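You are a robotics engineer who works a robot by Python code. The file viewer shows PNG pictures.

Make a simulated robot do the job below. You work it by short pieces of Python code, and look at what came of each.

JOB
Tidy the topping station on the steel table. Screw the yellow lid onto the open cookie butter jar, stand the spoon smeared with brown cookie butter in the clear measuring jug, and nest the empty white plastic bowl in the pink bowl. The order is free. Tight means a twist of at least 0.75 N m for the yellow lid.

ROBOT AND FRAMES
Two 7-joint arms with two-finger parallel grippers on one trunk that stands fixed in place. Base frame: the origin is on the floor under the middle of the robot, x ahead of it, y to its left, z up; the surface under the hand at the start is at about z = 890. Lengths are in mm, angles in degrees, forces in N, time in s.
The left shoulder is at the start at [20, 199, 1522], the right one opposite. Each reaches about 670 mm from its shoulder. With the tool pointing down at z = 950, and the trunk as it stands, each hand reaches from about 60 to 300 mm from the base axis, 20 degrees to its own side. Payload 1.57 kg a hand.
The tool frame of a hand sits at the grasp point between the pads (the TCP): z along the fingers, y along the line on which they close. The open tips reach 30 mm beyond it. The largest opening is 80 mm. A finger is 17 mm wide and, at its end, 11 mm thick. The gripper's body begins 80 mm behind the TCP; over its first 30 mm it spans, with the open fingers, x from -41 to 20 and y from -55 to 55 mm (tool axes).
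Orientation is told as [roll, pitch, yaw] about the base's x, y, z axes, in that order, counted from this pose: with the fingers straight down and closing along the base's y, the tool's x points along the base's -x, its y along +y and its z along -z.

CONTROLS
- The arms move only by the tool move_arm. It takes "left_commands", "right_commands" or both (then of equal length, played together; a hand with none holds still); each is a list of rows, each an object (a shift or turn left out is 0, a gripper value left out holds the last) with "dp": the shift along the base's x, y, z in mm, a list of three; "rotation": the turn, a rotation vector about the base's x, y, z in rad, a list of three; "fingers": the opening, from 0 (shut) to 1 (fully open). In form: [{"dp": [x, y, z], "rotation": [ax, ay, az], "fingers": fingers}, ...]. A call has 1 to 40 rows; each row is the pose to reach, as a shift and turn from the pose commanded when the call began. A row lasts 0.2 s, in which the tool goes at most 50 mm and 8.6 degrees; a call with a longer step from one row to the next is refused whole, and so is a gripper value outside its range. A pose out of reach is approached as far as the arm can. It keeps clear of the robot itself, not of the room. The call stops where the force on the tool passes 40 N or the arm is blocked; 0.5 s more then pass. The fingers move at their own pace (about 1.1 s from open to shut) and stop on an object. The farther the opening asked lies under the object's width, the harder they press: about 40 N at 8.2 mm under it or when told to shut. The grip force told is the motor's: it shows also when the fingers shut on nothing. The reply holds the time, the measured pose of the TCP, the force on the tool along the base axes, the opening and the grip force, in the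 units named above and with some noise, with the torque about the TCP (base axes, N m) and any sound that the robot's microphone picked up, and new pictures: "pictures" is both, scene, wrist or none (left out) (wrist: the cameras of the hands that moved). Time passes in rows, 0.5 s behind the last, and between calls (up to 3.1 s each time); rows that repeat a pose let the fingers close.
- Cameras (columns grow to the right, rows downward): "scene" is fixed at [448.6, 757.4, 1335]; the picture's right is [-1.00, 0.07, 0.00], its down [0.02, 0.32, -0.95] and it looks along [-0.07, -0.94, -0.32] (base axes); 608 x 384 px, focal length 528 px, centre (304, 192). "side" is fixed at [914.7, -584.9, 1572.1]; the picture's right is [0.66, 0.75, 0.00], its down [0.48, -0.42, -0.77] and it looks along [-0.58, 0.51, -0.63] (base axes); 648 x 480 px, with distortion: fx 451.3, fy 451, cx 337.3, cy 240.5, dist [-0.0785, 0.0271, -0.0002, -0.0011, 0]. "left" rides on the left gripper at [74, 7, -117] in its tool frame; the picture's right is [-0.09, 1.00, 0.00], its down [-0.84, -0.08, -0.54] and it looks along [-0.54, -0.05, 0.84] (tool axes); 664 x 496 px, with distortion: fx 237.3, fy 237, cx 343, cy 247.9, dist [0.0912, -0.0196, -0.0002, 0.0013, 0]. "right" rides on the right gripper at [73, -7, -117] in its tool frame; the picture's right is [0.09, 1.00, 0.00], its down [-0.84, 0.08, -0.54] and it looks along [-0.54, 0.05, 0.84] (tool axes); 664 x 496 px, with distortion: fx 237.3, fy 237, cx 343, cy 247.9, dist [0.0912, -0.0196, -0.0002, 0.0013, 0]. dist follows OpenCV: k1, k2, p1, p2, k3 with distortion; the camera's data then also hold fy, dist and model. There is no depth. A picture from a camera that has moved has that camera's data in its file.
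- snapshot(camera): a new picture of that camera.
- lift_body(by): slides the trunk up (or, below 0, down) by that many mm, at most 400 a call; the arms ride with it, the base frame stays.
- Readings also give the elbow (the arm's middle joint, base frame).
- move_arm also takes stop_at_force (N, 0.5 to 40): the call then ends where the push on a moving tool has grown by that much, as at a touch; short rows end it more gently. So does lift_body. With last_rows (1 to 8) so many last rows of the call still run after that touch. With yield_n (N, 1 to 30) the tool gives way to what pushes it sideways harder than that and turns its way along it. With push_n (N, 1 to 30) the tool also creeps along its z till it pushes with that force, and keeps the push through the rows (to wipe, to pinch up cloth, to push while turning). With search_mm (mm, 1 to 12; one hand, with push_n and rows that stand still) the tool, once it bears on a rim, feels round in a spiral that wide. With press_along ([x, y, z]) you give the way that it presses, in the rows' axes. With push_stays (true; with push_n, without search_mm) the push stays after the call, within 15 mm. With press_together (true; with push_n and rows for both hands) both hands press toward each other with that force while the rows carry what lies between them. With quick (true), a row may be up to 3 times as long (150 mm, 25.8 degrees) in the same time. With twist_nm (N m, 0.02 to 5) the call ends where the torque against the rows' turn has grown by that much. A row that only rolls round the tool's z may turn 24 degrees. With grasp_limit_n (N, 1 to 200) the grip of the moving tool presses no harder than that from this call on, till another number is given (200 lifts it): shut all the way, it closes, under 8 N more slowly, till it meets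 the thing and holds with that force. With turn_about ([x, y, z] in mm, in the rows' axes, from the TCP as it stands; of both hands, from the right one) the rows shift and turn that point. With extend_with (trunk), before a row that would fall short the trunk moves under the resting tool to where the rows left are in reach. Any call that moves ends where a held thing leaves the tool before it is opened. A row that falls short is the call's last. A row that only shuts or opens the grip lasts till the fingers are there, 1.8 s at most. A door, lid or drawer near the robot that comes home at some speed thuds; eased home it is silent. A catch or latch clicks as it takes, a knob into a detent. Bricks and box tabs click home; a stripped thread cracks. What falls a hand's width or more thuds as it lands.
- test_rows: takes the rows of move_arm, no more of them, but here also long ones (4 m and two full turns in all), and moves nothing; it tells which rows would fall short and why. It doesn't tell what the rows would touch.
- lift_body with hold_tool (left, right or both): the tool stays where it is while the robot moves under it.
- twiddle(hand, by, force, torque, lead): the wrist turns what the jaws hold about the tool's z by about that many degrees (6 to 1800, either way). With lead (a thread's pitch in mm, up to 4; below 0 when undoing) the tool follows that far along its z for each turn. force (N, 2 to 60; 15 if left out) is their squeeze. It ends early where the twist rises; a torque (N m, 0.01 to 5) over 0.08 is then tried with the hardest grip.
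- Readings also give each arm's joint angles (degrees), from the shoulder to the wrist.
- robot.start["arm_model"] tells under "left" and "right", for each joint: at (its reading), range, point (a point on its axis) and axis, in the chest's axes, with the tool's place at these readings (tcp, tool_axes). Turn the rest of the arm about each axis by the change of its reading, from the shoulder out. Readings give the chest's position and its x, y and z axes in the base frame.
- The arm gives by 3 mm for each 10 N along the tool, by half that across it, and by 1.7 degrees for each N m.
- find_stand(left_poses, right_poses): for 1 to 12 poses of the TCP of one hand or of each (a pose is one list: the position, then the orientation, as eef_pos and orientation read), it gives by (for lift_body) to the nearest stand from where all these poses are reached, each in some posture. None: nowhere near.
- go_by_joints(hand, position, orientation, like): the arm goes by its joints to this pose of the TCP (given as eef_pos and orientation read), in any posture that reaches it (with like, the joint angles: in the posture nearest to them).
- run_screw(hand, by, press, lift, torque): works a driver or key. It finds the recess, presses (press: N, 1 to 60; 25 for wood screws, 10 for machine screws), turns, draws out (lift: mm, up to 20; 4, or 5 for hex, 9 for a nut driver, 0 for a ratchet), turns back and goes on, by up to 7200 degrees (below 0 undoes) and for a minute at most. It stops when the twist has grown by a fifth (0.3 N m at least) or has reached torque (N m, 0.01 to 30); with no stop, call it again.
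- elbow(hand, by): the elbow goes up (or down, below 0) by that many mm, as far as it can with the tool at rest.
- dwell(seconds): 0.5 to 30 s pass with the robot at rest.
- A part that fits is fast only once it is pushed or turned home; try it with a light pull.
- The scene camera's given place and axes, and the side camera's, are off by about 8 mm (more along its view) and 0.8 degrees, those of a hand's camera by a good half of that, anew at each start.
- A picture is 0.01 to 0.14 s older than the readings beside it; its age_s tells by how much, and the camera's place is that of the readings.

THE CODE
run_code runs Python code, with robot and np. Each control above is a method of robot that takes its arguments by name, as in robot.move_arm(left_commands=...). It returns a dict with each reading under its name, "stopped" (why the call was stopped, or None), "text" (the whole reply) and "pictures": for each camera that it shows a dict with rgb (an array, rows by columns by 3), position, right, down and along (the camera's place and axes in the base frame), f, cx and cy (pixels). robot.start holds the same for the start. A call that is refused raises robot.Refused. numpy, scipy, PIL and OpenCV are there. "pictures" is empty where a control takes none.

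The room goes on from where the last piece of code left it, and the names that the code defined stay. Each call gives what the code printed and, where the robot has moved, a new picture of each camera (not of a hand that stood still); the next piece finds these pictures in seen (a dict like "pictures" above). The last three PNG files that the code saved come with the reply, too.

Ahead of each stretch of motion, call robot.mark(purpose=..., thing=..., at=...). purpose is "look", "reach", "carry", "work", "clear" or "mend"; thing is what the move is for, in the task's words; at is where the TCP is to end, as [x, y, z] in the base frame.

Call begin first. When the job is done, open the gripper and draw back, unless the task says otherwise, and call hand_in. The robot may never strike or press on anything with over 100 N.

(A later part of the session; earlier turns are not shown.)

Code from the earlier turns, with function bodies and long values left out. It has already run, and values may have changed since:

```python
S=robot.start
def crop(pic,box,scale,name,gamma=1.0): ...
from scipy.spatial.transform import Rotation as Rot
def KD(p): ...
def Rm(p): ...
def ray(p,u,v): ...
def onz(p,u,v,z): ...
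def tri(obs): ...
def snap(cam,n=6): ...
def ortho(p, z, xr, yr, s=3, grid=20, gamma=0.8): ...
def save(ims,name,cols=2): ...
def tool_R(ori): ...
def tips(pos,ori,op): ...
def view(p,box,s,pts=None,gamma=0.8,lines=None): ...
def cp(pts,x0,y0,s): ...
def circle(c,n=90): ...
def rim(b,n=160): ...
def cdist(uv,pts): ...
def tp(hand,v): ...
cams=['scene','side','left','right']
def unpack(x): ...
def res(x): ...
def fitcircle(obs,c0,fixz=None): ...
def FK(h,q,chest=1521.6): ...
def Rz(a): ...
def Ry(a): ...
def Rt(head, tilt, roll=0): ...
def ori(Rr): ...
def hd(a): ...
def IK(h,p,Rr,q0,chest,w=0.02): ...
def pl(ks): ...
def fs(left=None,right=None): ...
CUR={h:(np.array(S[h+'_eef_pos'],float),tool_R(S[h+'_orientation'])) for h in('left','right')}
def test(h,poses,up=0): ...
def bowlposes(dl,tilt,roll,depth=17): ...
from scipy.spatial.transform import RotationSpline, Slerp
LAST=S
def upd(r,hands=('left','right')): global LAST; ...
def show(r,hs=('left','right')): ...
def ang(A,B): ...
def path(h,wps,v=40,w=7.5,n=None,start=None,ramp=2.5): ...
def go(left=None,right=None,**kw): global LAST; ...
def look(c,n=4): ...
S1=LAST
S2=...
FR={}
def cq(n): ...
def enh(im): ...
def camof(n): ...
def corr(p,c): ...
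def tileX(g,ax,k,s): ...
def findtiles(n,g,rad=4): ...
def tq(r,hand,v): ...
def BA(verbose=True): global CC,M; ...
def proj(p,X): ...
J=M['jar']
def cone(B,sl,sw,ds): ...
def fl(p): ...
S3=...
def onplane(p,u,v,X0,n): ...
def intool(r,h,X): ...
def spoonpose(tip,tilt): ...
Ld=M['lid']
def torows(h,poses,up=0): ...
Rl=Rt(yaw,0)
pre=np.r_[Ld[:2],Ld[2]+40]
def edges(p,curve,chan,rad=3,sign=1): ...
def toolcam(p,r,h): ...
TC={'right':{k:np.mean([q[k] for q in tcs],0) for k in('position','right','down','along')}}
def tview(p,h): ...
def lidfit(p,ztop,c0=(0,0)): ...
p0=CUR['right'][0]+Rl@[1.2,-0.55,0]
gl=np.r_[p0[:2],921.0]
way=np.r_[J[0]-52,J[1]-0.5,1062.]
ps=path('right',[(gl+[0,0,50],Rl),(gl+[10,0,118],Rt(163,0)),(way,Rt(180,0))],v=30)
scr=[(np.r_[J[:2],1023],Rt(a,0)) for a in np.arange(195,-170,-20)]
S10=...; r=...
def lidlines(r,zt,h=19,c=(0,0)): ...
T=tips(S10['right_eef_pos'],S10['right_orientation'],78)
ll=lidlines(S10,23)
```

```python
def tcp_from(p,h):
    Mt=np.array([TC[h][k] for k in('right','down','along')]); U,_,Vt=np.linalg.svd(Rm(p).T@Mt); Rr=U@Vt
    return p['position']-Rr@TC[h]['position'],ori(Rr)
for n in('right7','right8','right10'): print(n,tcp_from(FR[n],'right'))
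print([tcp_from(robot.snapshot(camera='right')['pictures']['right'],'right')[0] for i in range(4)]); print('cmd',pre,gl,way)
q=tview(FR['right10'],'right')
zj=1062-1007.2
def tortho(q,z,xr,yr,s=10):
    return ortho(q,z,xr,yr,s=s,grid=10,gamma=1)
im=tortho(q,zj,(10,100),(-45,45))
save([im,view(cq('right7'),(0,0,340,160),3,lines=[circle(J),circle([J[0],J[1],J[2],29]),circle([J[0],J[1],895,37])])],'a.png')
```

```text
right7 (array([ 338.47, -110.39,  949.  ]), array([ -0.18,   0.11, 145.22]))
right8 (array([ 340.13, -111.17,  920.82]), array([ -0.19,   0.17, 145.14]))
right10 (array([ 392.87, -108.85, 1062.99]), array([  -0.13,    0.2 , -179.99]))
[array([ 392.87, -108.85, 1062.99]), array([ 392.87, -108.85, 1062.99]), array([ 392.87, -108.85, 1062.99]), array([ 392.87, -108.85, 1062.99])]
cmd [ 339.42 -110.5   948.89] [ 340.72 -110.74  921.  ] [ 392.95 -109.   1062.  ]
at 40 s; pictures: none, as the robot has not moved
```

View /workdir/runs/start0/a.png

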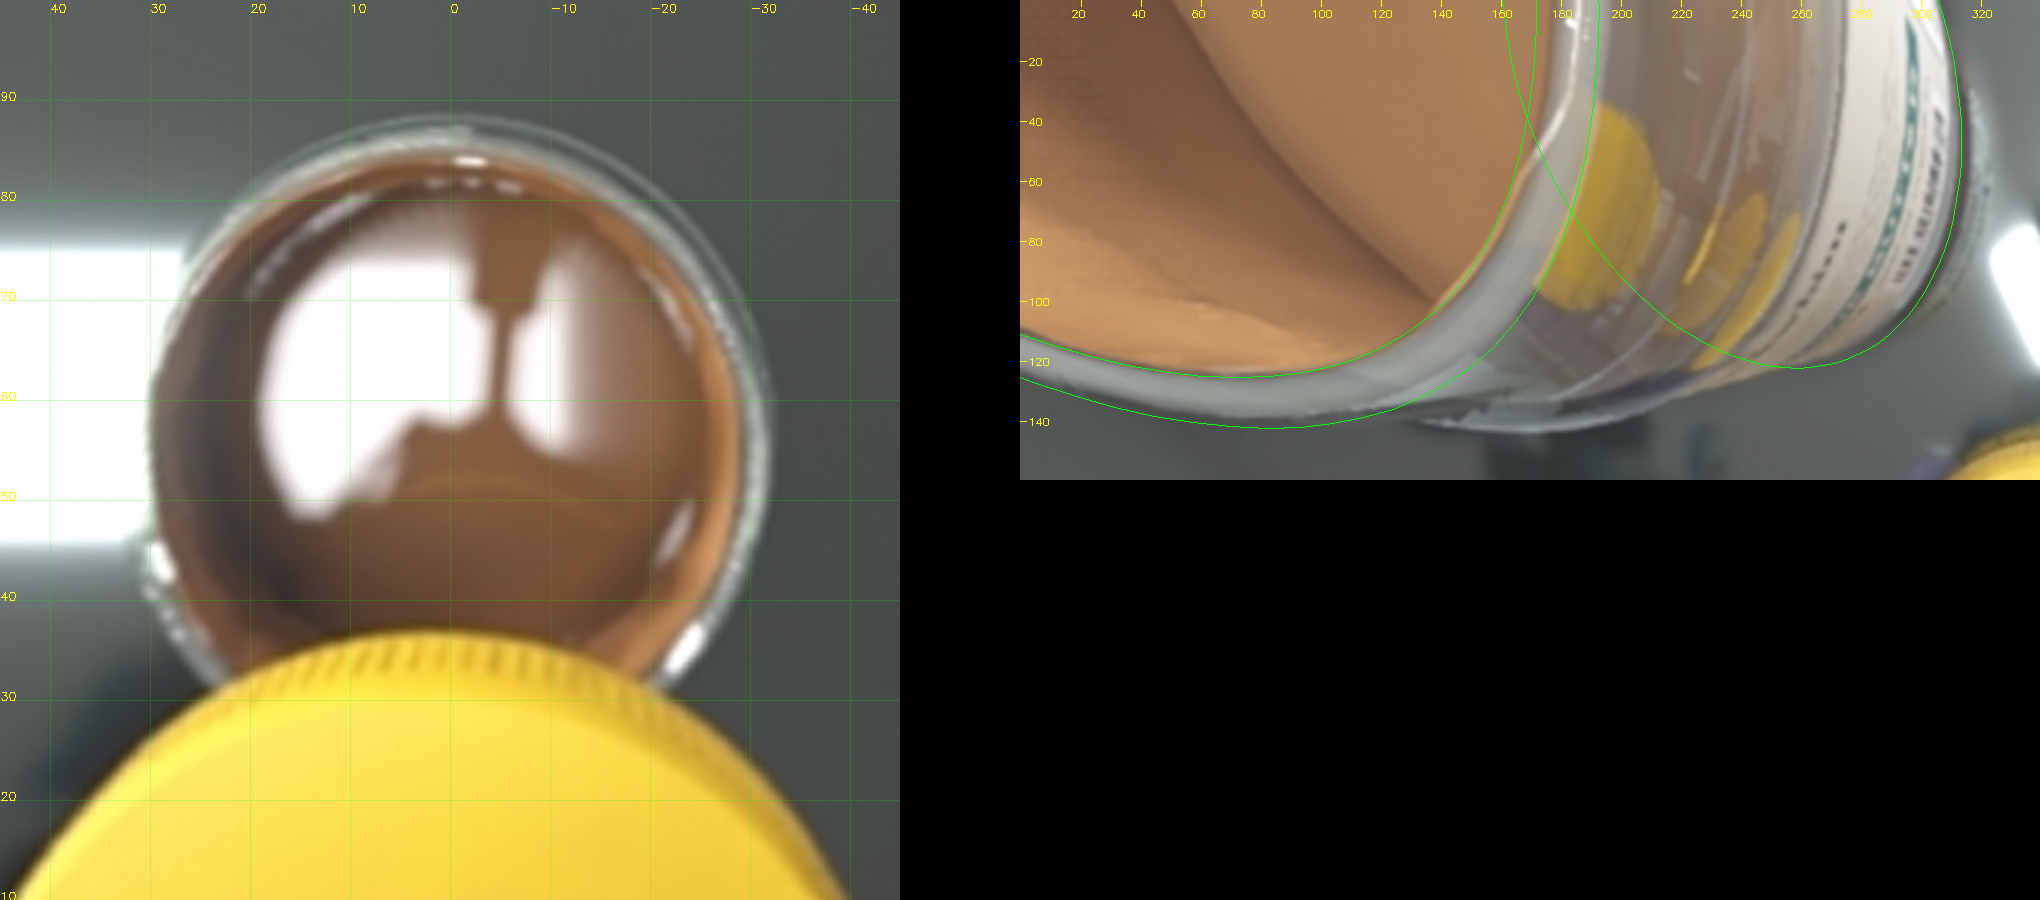

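```python
Jc=np.array([446.1,-109.1]); Y0=200
ps=path('right',[(np.r_[Jc[0]-12,Jc[1],1060.],Rt(Y0-4,0)),(np.r_[Jc,1053.],Rt(Y0,0))],v=22)
t=test('right',ps+[(np.r_[Jc,1030.],Rt(Y0,0))])['text'];print(len(ps),t)
if t.startswith('every'):
    robot.mark(purpose='carry',thing='yellow lid',at=fl(np.r_[Jc,1035]))
    r=go(right=ps)
    p_=snap('right',3); print(lidfit(p_,22.3),tcp_from(p_,'right'))
    r=go(right=path('right',[(np.r_[Jc,1027.],Rt(Y0,0))],v=3.5,ramp=1.0),stop_at_force=4); S11=r
    for c in('scene','side','right'): FR[c+'11']=snap(c,8)
    print(lidfit(FR['right11'],22.3),tcp_from(FR['right11'],'right'))
    jl2=[circle(J),circle([J[0],J[1],975,37])]
    save([view(cq('side11'),(330,215,400,305),10,lines=jl2),view(cq('scene11'),(235,175,310,275),9,lines=jl2),view(cq('right11'),(265,110,430,290),5,gamma=1)],'a.png')
```

```text
5 every row is in reach
right err [-1.   0.6 -0.7] 0.14
t 41.8 stopped None chest [-0.5, -0.6, 1297.5]
right [445.1, -108.5, 1052.3] [-0.1, 0.0, -159.9] F [0.5, -0.6, -0.3] T [0.02, 0.03, -0.03] op 77.8 39.6 q [77.0, 11.9, -70.6, 52.4, 69.8, -95.1, -162.7] el [255.8, -224.0, 1252.5]
right joints allow a turn about the tool's z of [350.0, -10.0]
(array([-0.47,  0.6 , 38.31]), np.float64(0.7269191108178175)) (array([ 444.95, -108.6 , 1052.08]), array([  -0.13,   -0.11, -159.92]))
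right err [-0.8  0.6  9.3] 0.1
t 43.9 stopped stopped in row 8 (right hand): the force on the tool changed by as much as was asked; the commanded pose now lies on the row's line, as far along as the tool got chest [-0.5, -0.5, 1297.4]
right [445.3, -108.5, 1036.3] [0.0, 0.1, -160.0] F [-0.3, 0.3, 0.8] T [-0.01, -0.05, 0.02] op 77.8 40.5 q [75.4, 11.1, -71.1, 50.5, 68.8, -92.8, -163.6] el [254.8, -221.8, 1244.3]
right joints allow a turn about the tool's z of [350.0, -10.0]
stopped in row 8 (right hand) the force on the tool changed by as much as was asked; the commanded pose now lies on the row's line, as far along as the tool got
(array([-0.42,  0.58, 38.3 ]), np.float64(0.5609817618735344)) (array([ 446.63, -108.15, 1036.14]), array([  -0.08,   -0.07, -159.95]))
at 44 s; pictures: scene, right, side, a.png
```

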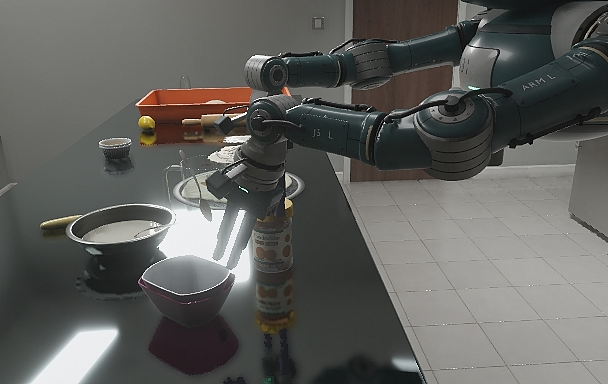

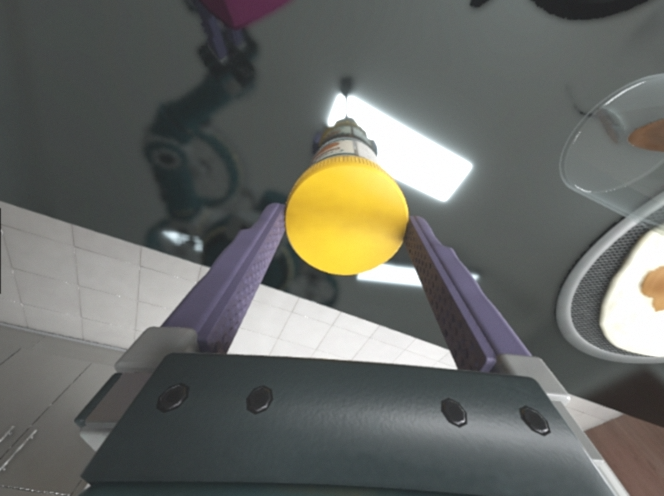

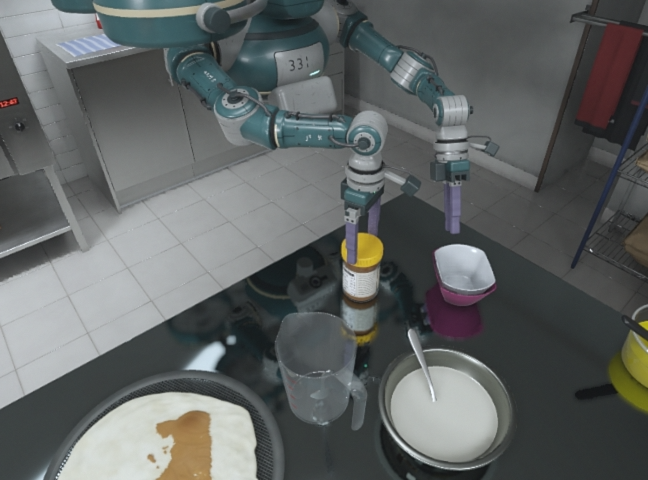

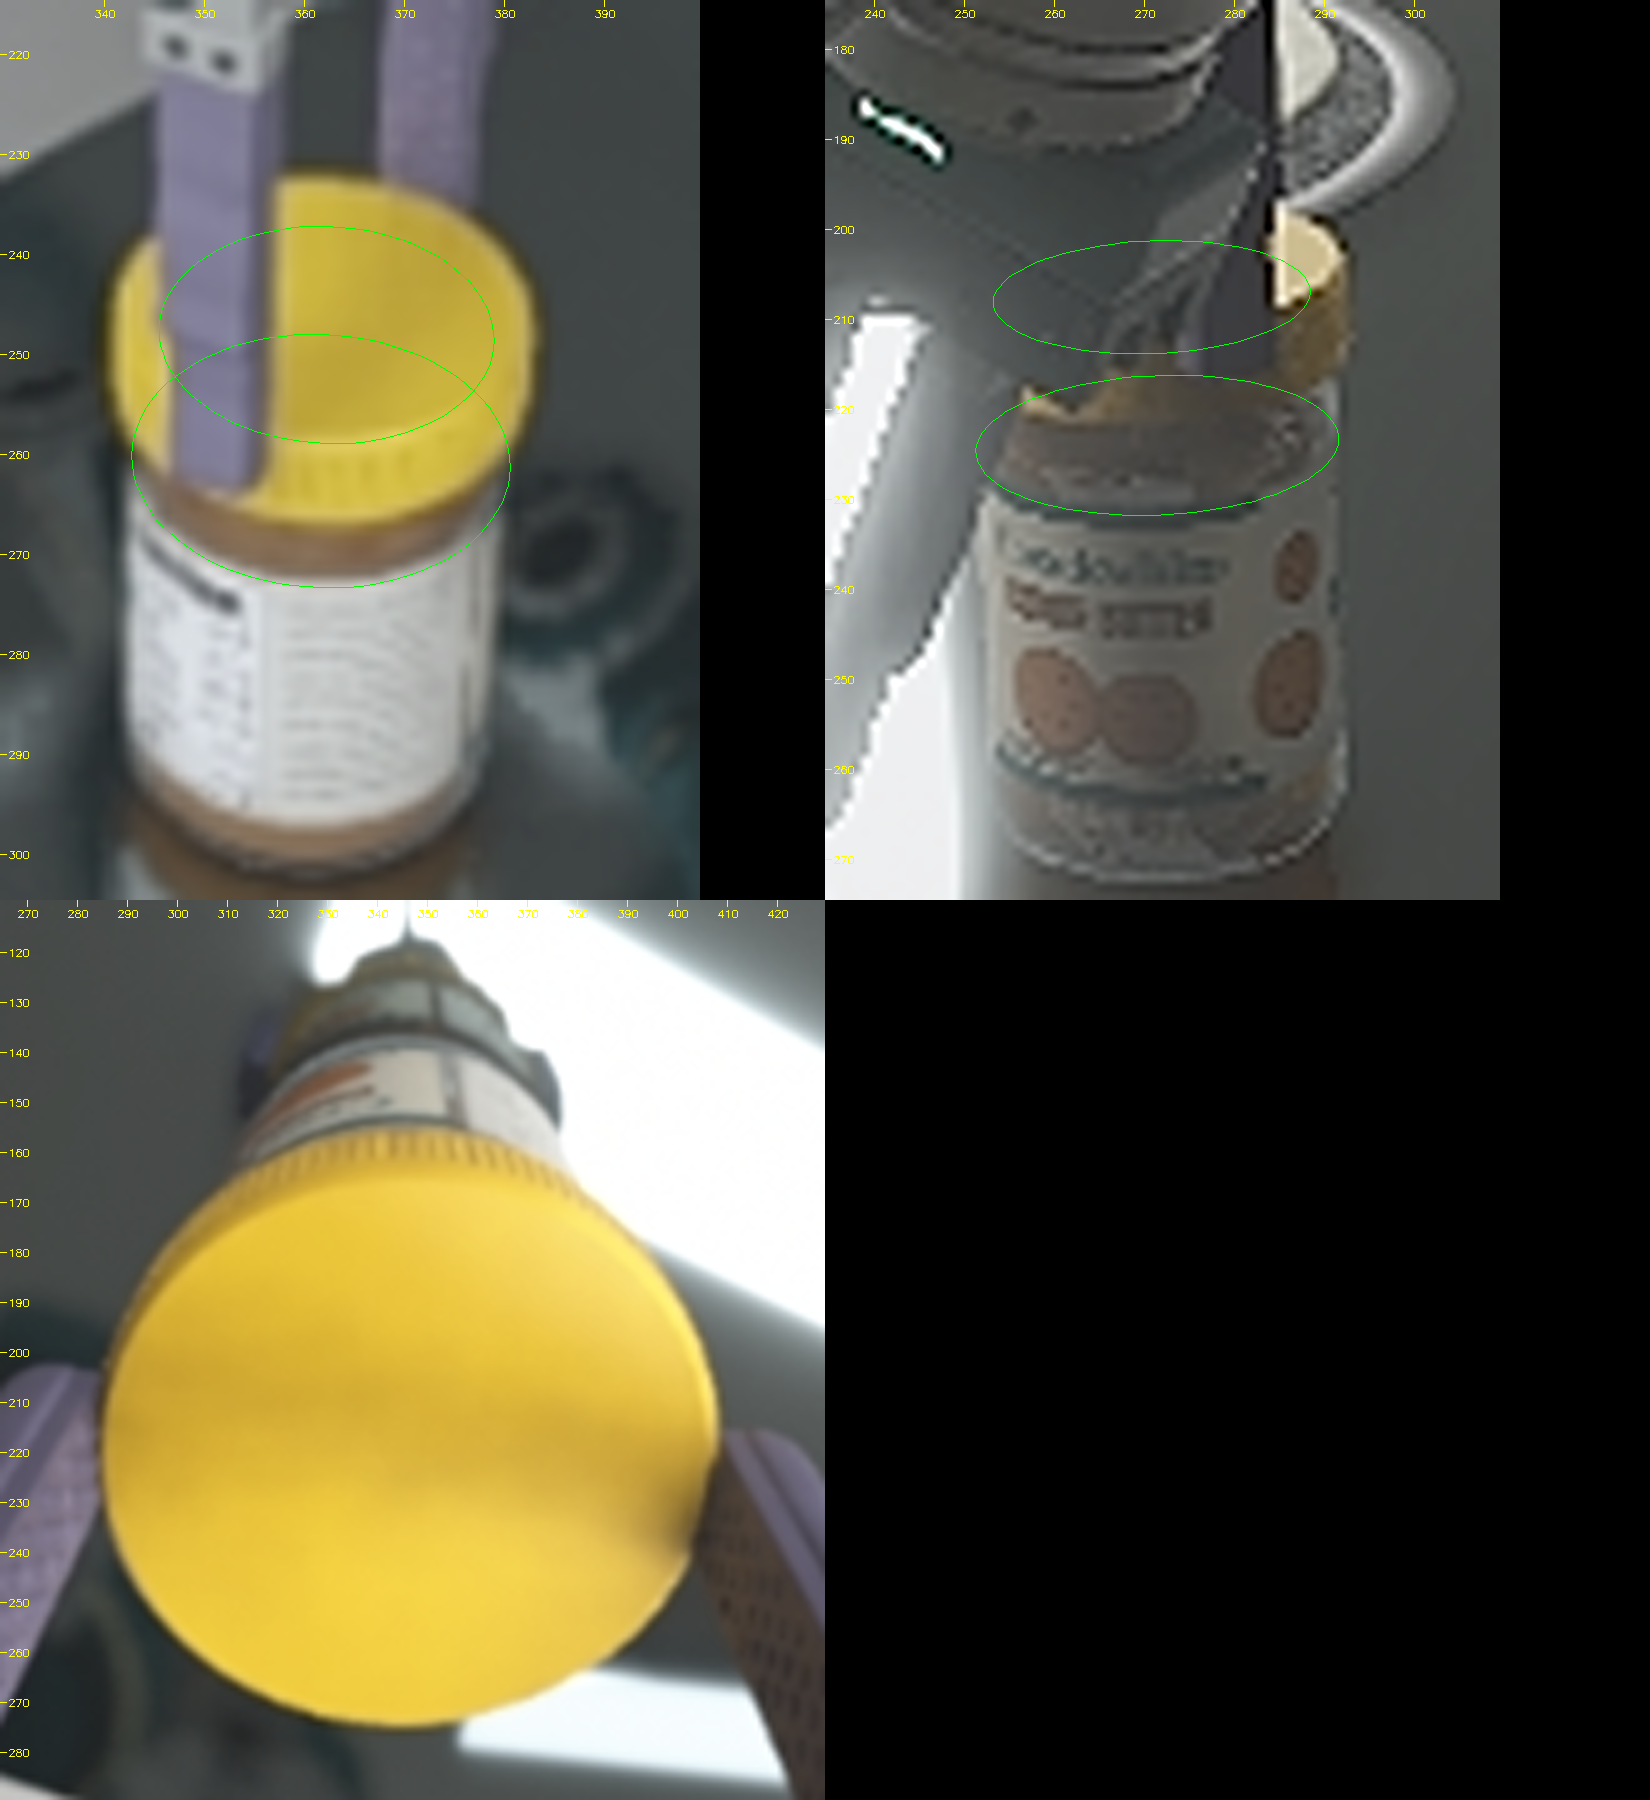

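```python
CUR['right']=(np.r_[Jc,1036.2],Rt(Y0,0))
Jm=np.array([445.4,-108.6])
def holdpose(head,tilt,back,z=938): 
    Rh=Rt(head,tilt,-180); return np.r_[Jm,z]-Rh[:,2]*back,Rh
for head,tilt in((-52,75),(-50,72),(-55,72)):
    gh,Rh=holdpose(head,tilt,13); ph=holdpose(head,tilt,62)[0]
    sl=Slerp([0,1],Rot.from_matrix([CUR['left'][1],Rh]))
    ps=path('left',[(np.array([440,60,1012.]),sl(.4).as_matrix(),1.0),(holdpose(head,tilt,108)[0]+[6,0,4],sl(.93).as_matrix()),(ph,Rh)],v=30)
    print(head,tilt,len(ps),test('left',ps+[(gh,Rh)])['text'])
    q_=LAST['left_joint angles']
    for p,Rr,_ in ps+[(gh,Rh,0)]:
        q_,e=IK('left',p,Rr,q_,1297.3); T=tips(p,ori(Rr),80); cam=p+Rr@[85,7,-110]
        if head==-52: print(p.round(0),'jar',np.linalg.norm(T[:,:2]-Jm,axis=1).min().round(),'pink',np.linalg.norm(T[:,:2]-[579,43],axis=1).min().round(),'z',T[:,2].min().round(),'cam',np.linalg.norm(cam[:2]-Jm).round(),cam[2].round(),q_.round())
```

```text
-52 75 18 every row is in reach
[ 505.   85. 1023.] jar 189.0 pink 27.0 z 975.0 cam 293.0 1128.0 [ 66.  15. -62.  60.  56. -71. -84.]
[ 496.   84. 1022.] jar 180.0 pink 32.0 z 972.0 cam 286.0 1130.0 [ 63.  19. -63.  69.  53. -70. -82.]
[ 484.   81. 1021.] jar 166.0 pink 44.0 z 969.0 cam 277.0 1132.0 [ 60.  24. -65.  80.  48. -68. -81.]
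[ 472.   77. 1019.] jar 152.0 pink 58.0 z 966.0 cam 267.0 1133.0 [ 57.  27. -67.  88.  43. -66. -81.]
[ 461.   72. 1017.] jar 139.0 pink 74.0 z 964.0 cam 257.0 1134.0 [ 55.  30. -69.  95.  38. -63. -81.]
[ 451.   67. 1015.] jar 127.0 pink 90.0 z 962.0 cam 248.0 1134.0 [ 53.  33. -70. 100.  31. -60. -82.]
[ 442.   61. 1013.] jar 116.0 pink 106.0 z 960.0 cam 239.0 1133.0 [ 50.  35. -72. 104.  25. -56. -83.]
[ 434.   55. 1010.] jar 107.0 pink 120.0 z 959.0 cam 232.0 1132.0 [ 48.  36. -74. 106.  19. -52. -85.]
[ 425.   48. 1007.] jar 99.0 pink 128.0 z 958.0 cam 224.0 1129.0 [ 46.  37. -75. 108.  12. -48. -87.]
[ 416.   40. 1003.] jar 92.0 pink 130.0 z 957.0 cam 217.0 1125.0 [ 43.  38. -77. 108.   4. -44. -88.]
[408.  31. 998.] jar 86.0 pink 130.0 z 956.0 cam 211.0 1120.0 [ 40.  38. -78. 108.  -3. -39. -90.]
[400.  20. 993.] jar 81.0 pink 131.0 z 954.0 cam 205.0 1114.0 [ 38.  38. -78. 106. -11. -34. -91.]
[394.   9. 987.] jar 78.0 pink 134.0 z 953.0 cam 198.0 1106.0 [ 35.  36. -78. 103. -18. -28. -92.]
[390.  -5. 980.] jar 77.0 pink 137.0 z 951.0 cam 192.0 1098.0 [ 33.  34. -76.  99. -26. -22. -94.]
[387. -19. 973.] jar 74.0 pink 142.0 z 949.0 cam 184.0 1089.0 [ 30.  31. -74.  93. -34. -15. -95.]
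[393. -40. 964.] jar 65.0 pink 146.0 z 945.0 cam 169.0 1076.0 [ 27.  25. -68.  84. -41.  -6. -99.]
[404. -55. 957.] jar 53.0 pink 147.0 z 940.0 cam 151.0 1068.0 [  26.   19.  -64.   76.  -44.    1. -102.]
[409. -61. 954.] jar 49.0 pink 148.0 z 938.0 cam 144.0 1065.0 [  26.   16.  -61.   72.  -45.    4. -105.]
[438. -99. 941.] jar 42.0 pink 156.0 z 925.0 cam 97.0 1052.0 [  29.   -1.  -51.   47.  -44.   14. -116.]
-50 72 18 every row is in reach
-55 72 19 every row is in reach
at 44 s; pictures: scene, side
```

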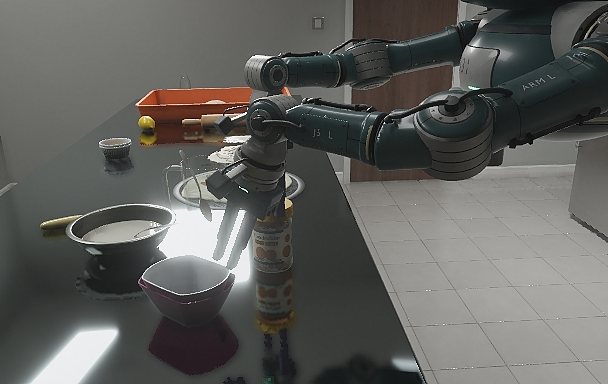

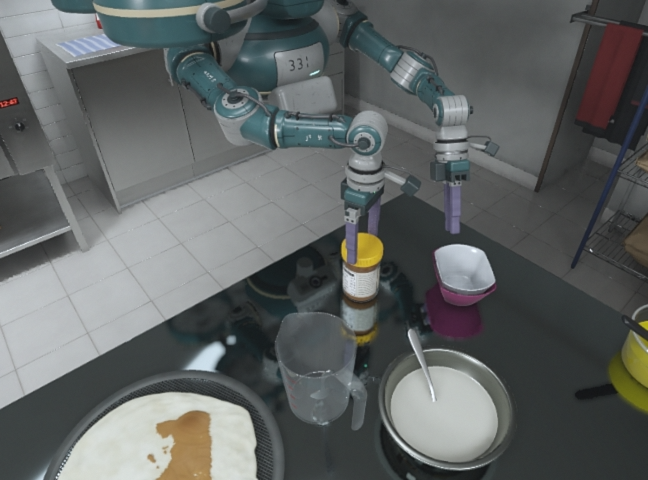

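```python
head,tilt=-51,74
gh,Rh=holdpose(head,tilt,14); ph=holdpose(head,tilt,60)[0]
sl=Slerp([0,1],Rot.from_matrix([CUR['left'][1],Rh]))
ps=path('left',[(np.array([440,60,1018.]),sl(.35).as_matrix(),0.17),(holdpose(head,tilt,108)[0]+[5,0,4],sl(.93).as_matrix(),1.0),(ph,Rh)],v=30)
t=test('left',ps+[(gh,Rh)])['text'];print(len(ps),t)
if t.startswith('every'):
    robot.mark(purpose='reach',thing='cookie butter jar',at=fl(gh))
    r=go(left=ps); S12=r; show(r,['right'])
    for c in('scene','side','left'): FR[c+'12']=snap(c,8)
    tcs=[toolcam(FR[n],r_,'left') for n,r_ in(('left0',S),('left1',S1),('left2',S2),('left3',S3),('left12',S12))]
    TC['left']={k:np.mean([q[k] for q in tcs],0) for k in('position','right','down','along')}; print(TC['left'])
    p_,o_=tcp_from(FR['left12'],'left'); T=tips(p_,o_,80); print(p_,ph)
    jl3=[circle([*Jm,z,37]) for z in(895,938,975)]+[circle([*Jm,z,39]) for z in(995,1014)]
    save([view(cq('left12'),(220,60,480,330),4,T,lines=jl3),view(cq('scene12'),(235,175,345,295),8,T,lines=jl3[3:])],'a.png')
```

```text
18 every row is in reach
left err [-0.7  -1.32 -1.24] 0.1
t 47.9 stopped None chest [-0.5, -0.6, 1297.5]
left [408.4, -65.1, 953.3] [-0.1, 74.1, 128.9] F [-0.5, -0.2, 0.0] T [-0.01, 0.02, 0.02] op 80.1 0.1 q [28.0, 16.2, -65.1, 72.7, -53.4, -0.2, -93.1] el [140.3, 244.1, 1091.5]
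left joints allow a turn about the tool's z of [190.0, -360.0]
t 47.9 stopped None chest [-0.5, -0.6, 1297.5]
right [445.2, -108.5, 1036.3] [0.0, 0.1, -160.0] F [-0.5, 0.0, 0.8] T [-0.07, -0.04, 0.0] op 77.8 40.4 q [75.4, 11.0, -71.1, 50.5, 68.8, -92.8, -163.5] el [254.6, -218.5, 1242.4]
left joints allow a turn about the tool's z of [190.0, -360.0]
{'position': array([  74.96,    6.56, -116.62]), 'right': array([-0.09,  1.  , -0.  ]), 'down': array([-0.84, -0.08, -0.54]), 'along': array([-0.54, -0.05,  0.84])}
[408.02 -64.79 952.85] [409.1  -63.78 954.54]
at 48 s; pictures: scene, left, side
```

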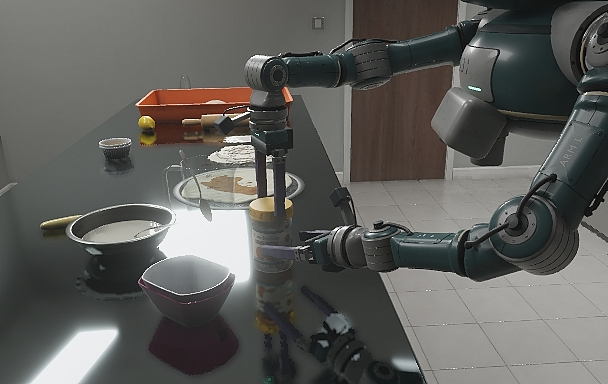

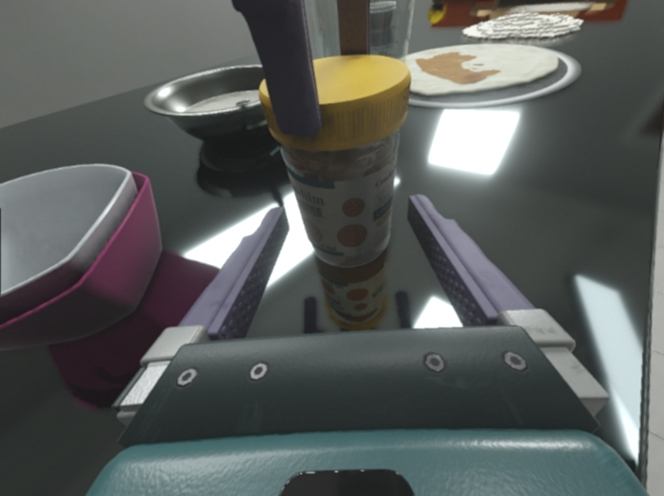

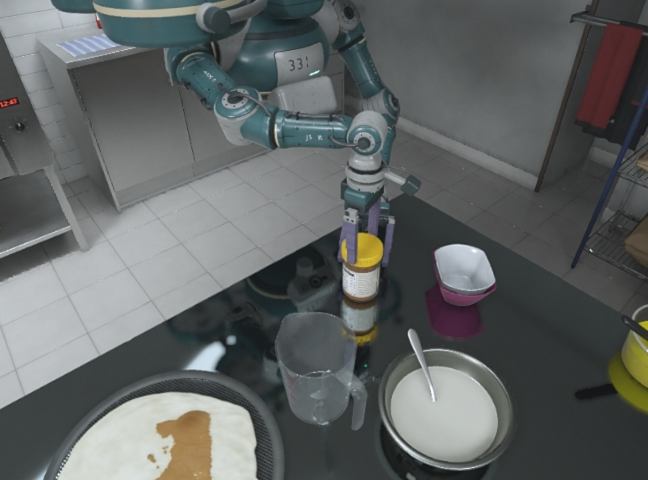

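View /workdir/runs/start0/a.png

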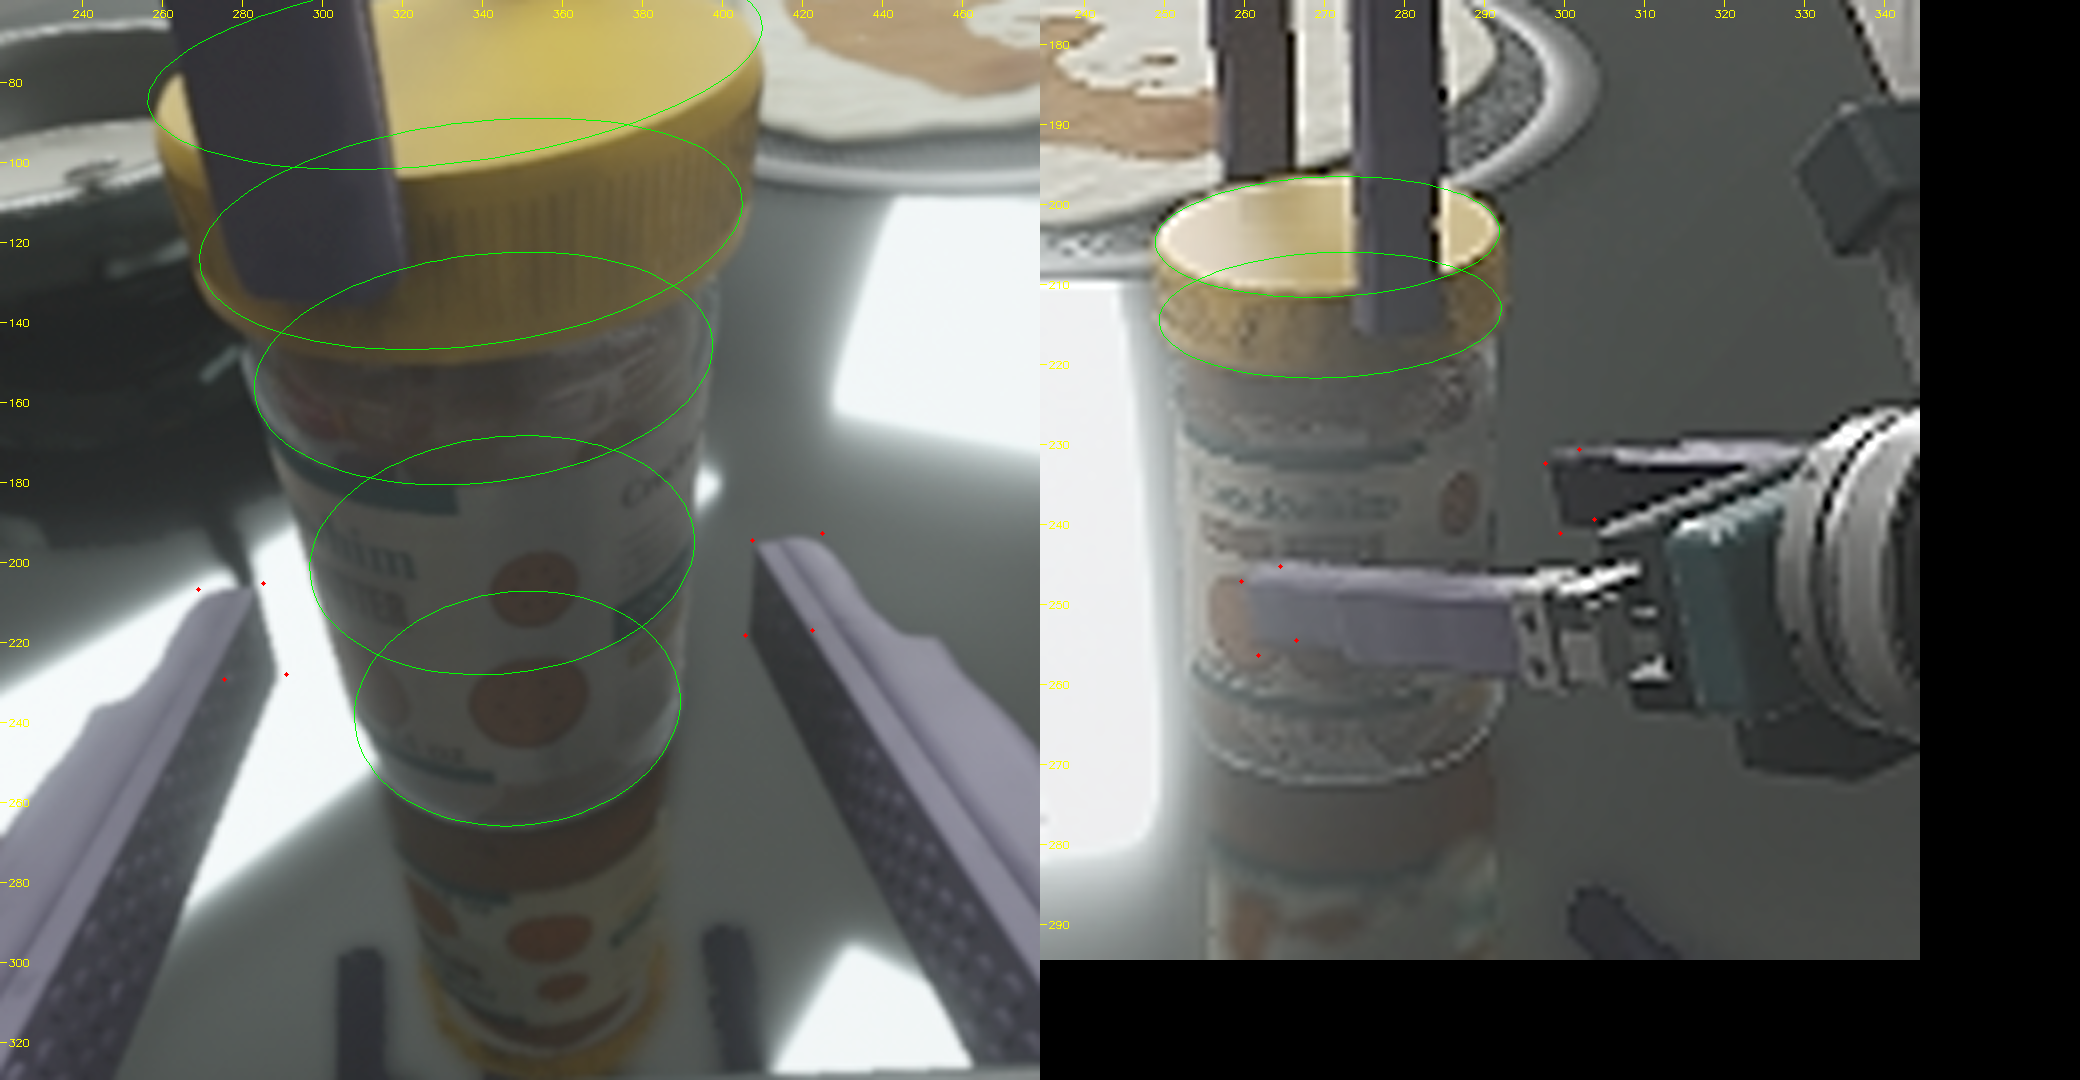

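```python
gh2=gh+0.9*hd(head+90)
robot.mark(purpose='reach',thing='cookie butter jar',at=fl(gh2))
ps=path('left',[(gh2,Rh,1.0)],v=13)+[(gh2,Rh,0.0)]
r=go(left=ps,grasp_limit_n=200); S13=r; show(r,['right'])
for c in cams: FR[c+'13']=snap(c,4)
print(lidfit(FR['right13'],22.3))
save([view(cq('left13'),(200,50,480,360),3,lines=jl3),view(cq('scene13'),(235,175,345,295),7,lines=jl3[3:])],'a.png')
p0=CUR['right'][0]
print(test('right',[(p0,Rt(Y0-a,0)) for a in np.arange(12,361,12)])['text'])
```

```text
left err [-1.13 -0.02 -1.36] 0.1
t 50.7 stopped None chest [-0.5, -0.6, 1297.5]
left [436.5, -97.6, 940.5] [-0.1, 74.1, 128.9] F [0.3, 0.8, 0.6] T [0.01, -0.01, 0.03] op 71.2 40.3 q [27.7, -0.7, -49.1, 50.4, -57.0, 12.2, -105.5] el [146.1, 176.5, 1095.6]
left joints allow a turn about the tool's z of [70.0, -360.0]
t 50.7 stopped None chest [-0.5, -0.6, 1297.5]
right [445.0, -108.6, 1036.3] [0.1, -0.2, -159.9] F [-1.9, 0.1, -0.4] T [-0.06, 0.01, 0.0] op 77.8 39.9 q [75.4, 11.0, -71.1, 50.3, 68.8, -92.9, -163.6] el [254.6, -218.5, 1242.4]
left joints allow a turn about the tool's z of [70.0, -360.0]
(array([-0.43,  0.62, 38.29]), np.float64(0.6495032477842225))
every row is in reach
at 51 s; pictures: scene, left, side, a.png
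```

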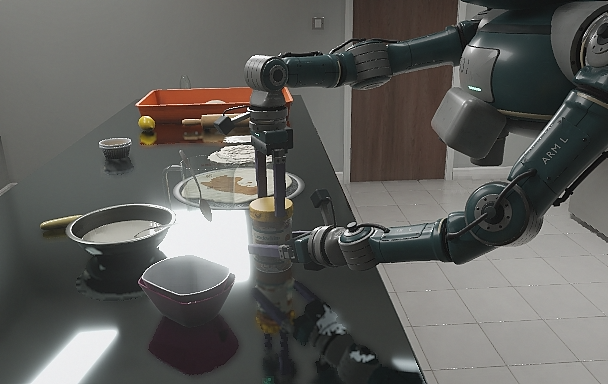

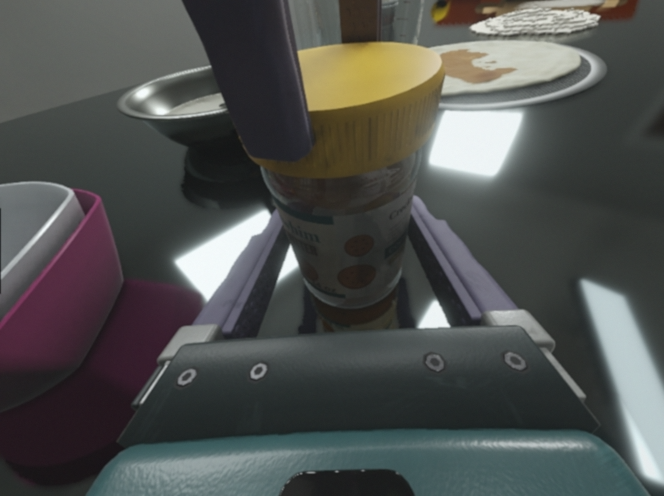

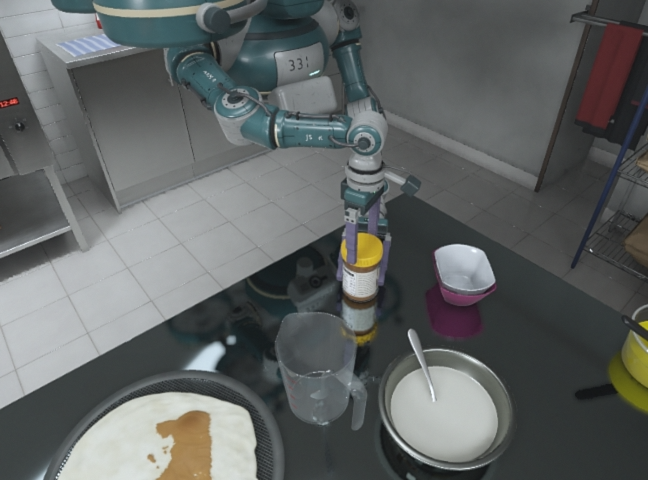

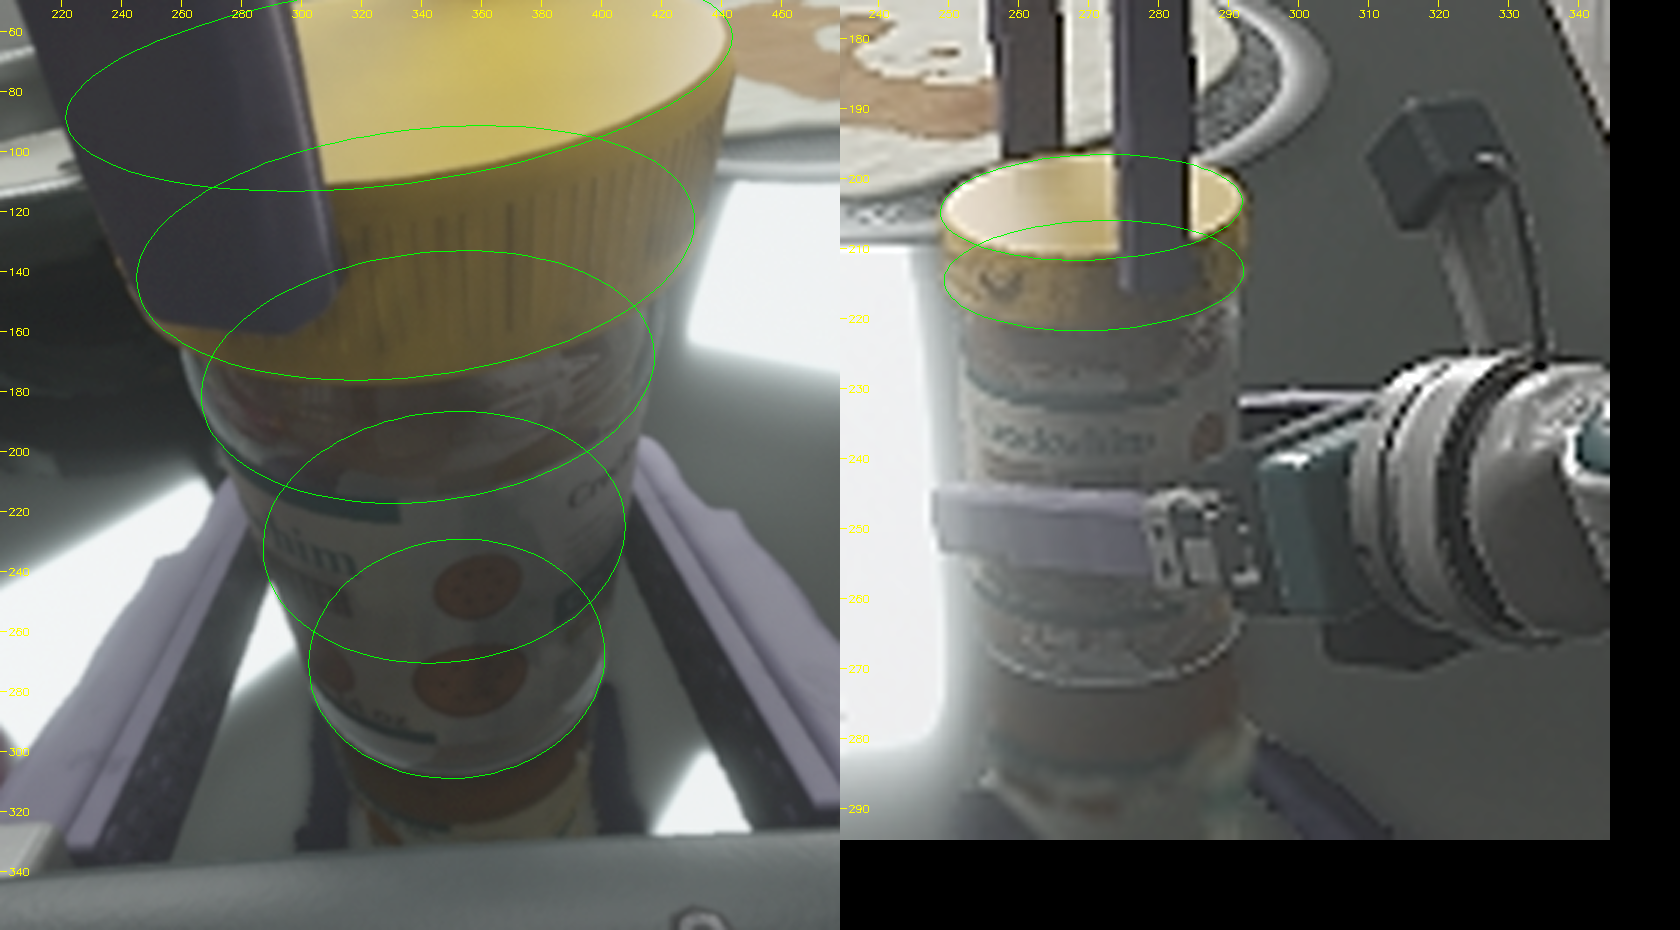

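```python
robot.mark(purpose='work',thing='yellow lid',at=fl(p0-[0,0,4]))
angs=np.cumsum([6]+[12]*16+[9]+[6]*22)
r=go(right=[(p0,Rt(Y0-a,0)) for a in angs],push_n=6,twist_nm=0.4); S14=r; show(r,['left'])
for c in cams: FR[c+'14']=snap(c,4)
print(lidfit(FR['right14'],22.3),tcp_from(FR['right14'],'right'))
save([view(cq('left14'),(200,30,480,340),3,lines=jl3[3:]),view(cq('scene14'),(235,175,345,295),7,lines=jl3[3:])],'a.png')
```

```text
right err [-0.4 -0.7 -2. ] 88.2
t 56.6 stopped stopped in row 27 (right hand): the torque grew by the amount asked; the commanded pose is now the measured one chest [-0.6, -0.6, 1297.4]
right [445.7, -109.8, 1034.2] [0.1, 0.1, -50.8] F [-0.3, -0.4, -1.3] T [0.03, 0.0, -0.57] op 77.8 40.1 q [63.3, 2.9, -37.4, 50.7, 35.6, -104.6, 77.8] el [242.6, -195.2, 1209.4]
right joints allow a turn about the tool's z of [120.0, -260.0]
stopped in row 27 (right hand) the torque grew by the amount asked; the commanded pose is now the measured one
t 56.6 stopped stopped in row 27 (right hand): the torque grew by the amount asked; the commanded pose is now the measured one chest [-0.6, -0.6, 1297.4]
left [437.8, -99.1, 940.6] [0.4, 74.1, 129.6] F [-0.5, -0.1, -0.4] T [-0.01, -0.13, 0.51] op 71.2 39.6 q [27.6, -1.1, -48.4, 49.9, -56.9, 12.4, -106.0] el [145.4, 176.2, 1093.3]
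right joints allow a turn about the tool's z of [120.0, -260.0]
stopped in row 27 (right hand) the torque grew by the amount asked; the commanded pose is now the measured one
(array([-0.54,  0.42, 38.24]), np.float64(0.36056619647716415)) (array([ 445.98, -107.95, 1032.9 ]), array([  0.07,   0.05, -50.89]))
at 57 s; pictures: scene, right, side, a.png
```

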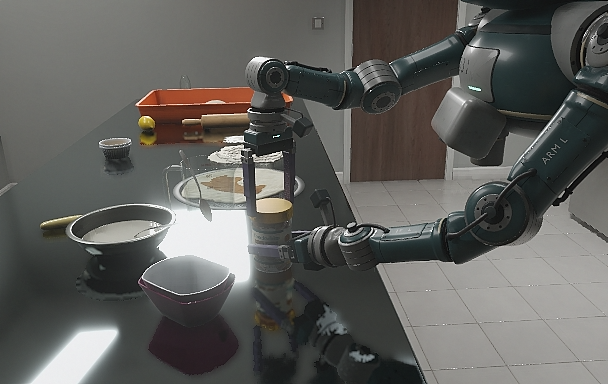

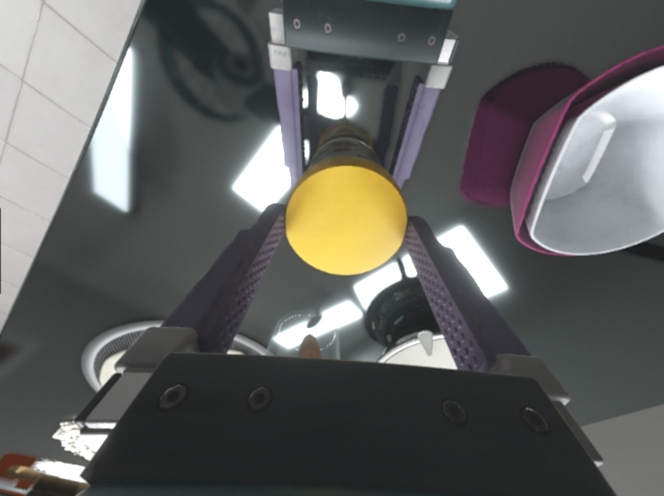

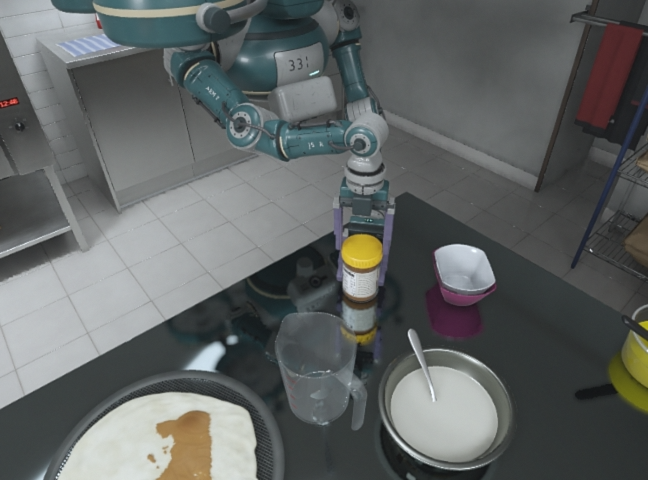

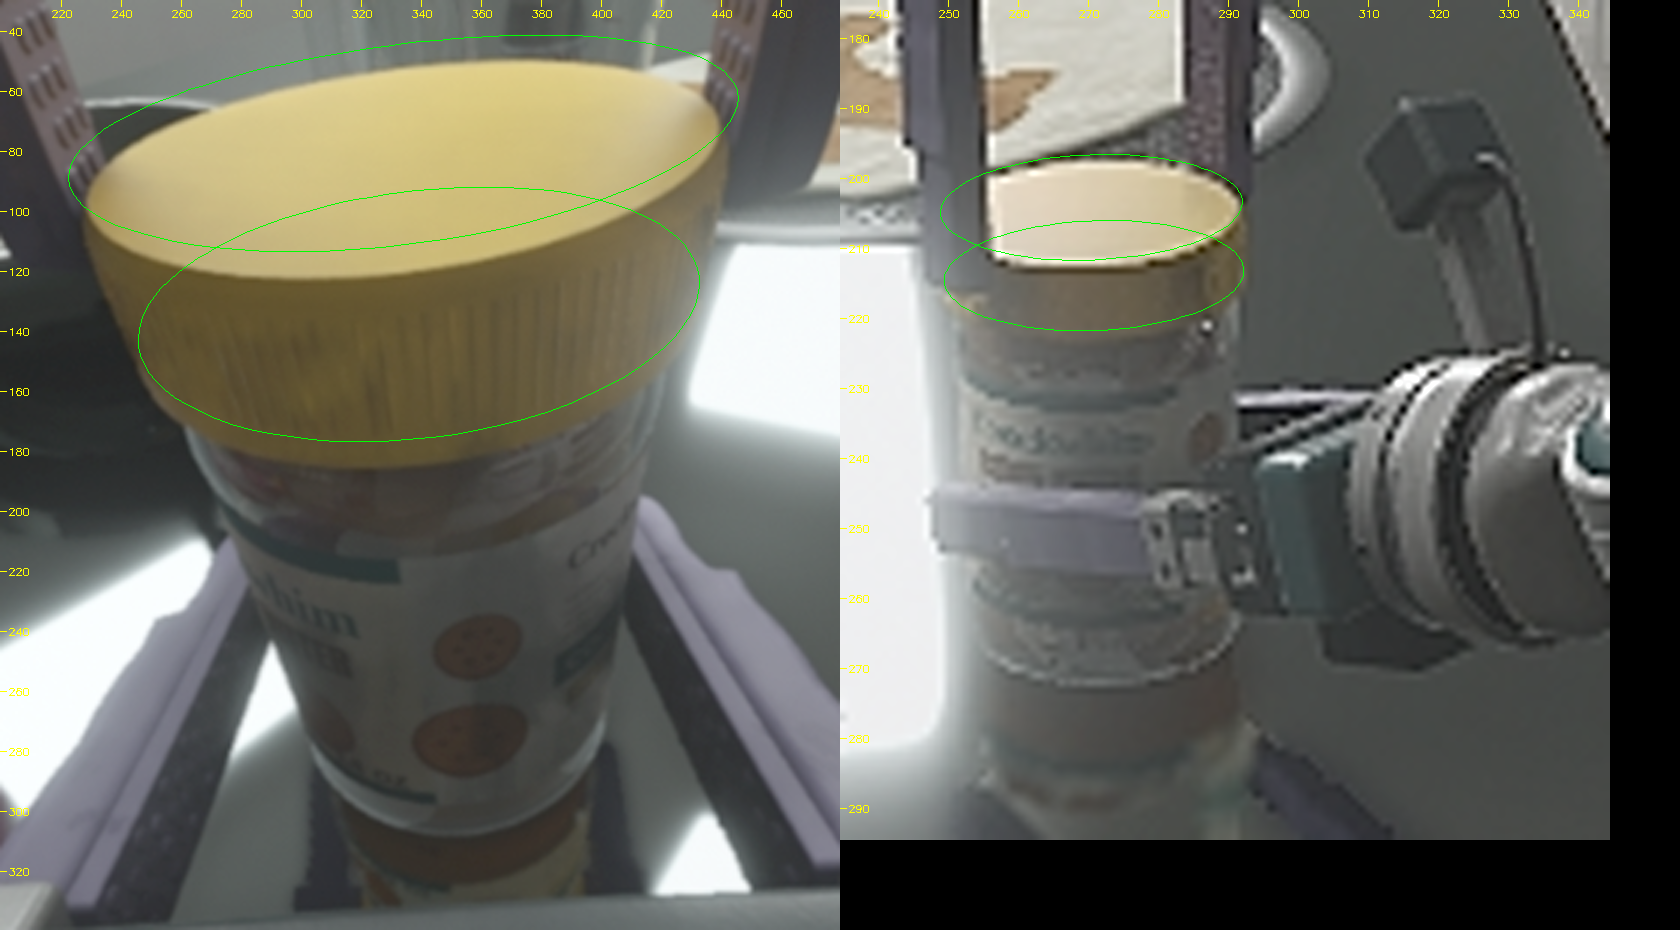

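```python
p0,R0=CUR['right']
r=go(right=[(p0,Rz(-a)@R0) for a in(2,4,5.5,6.5,7.5)],twist_nm=1.65); S15=r; show(r,['left'])
```

```text
right err [-0.8  1.4 -1.4] 2.81
t 57.8 stopped None chest [-0.6, -0.5, 1297.5]
right [444.9, -108.4, 1032.8] [-0.1, 0.1, -55.5] F [-0.4, -1.8, 0.1] T [0.01, 0.02, 0.77] op 77.8 40.1 q [63.1, 2.5, -36.5, 50.7, 34.6, -105.1, 82.2] el [245.9, -194.8, 1207.8]
right joints allow a turn about the tool's z of [110.0, -260.0]
t 57.8 stopped None chest [-0.6, -0.5, 1297.5]
left [435.5, -98.3, 939.8] [1.3, 74.0, 128.1] F [1.3, 1.5, 0.1] T [-0.05, 0.04, -0.77] op 71.2 39.2 q [28.9, -0.6, -48.8, 48.6, -56.6, 15.5, -105.6] el [146.7, 175.6, 1095.3]
right joints allow a turn about the tool's z of [110.0, -260.0]
at 58 s; pictures: scene, right, side
```

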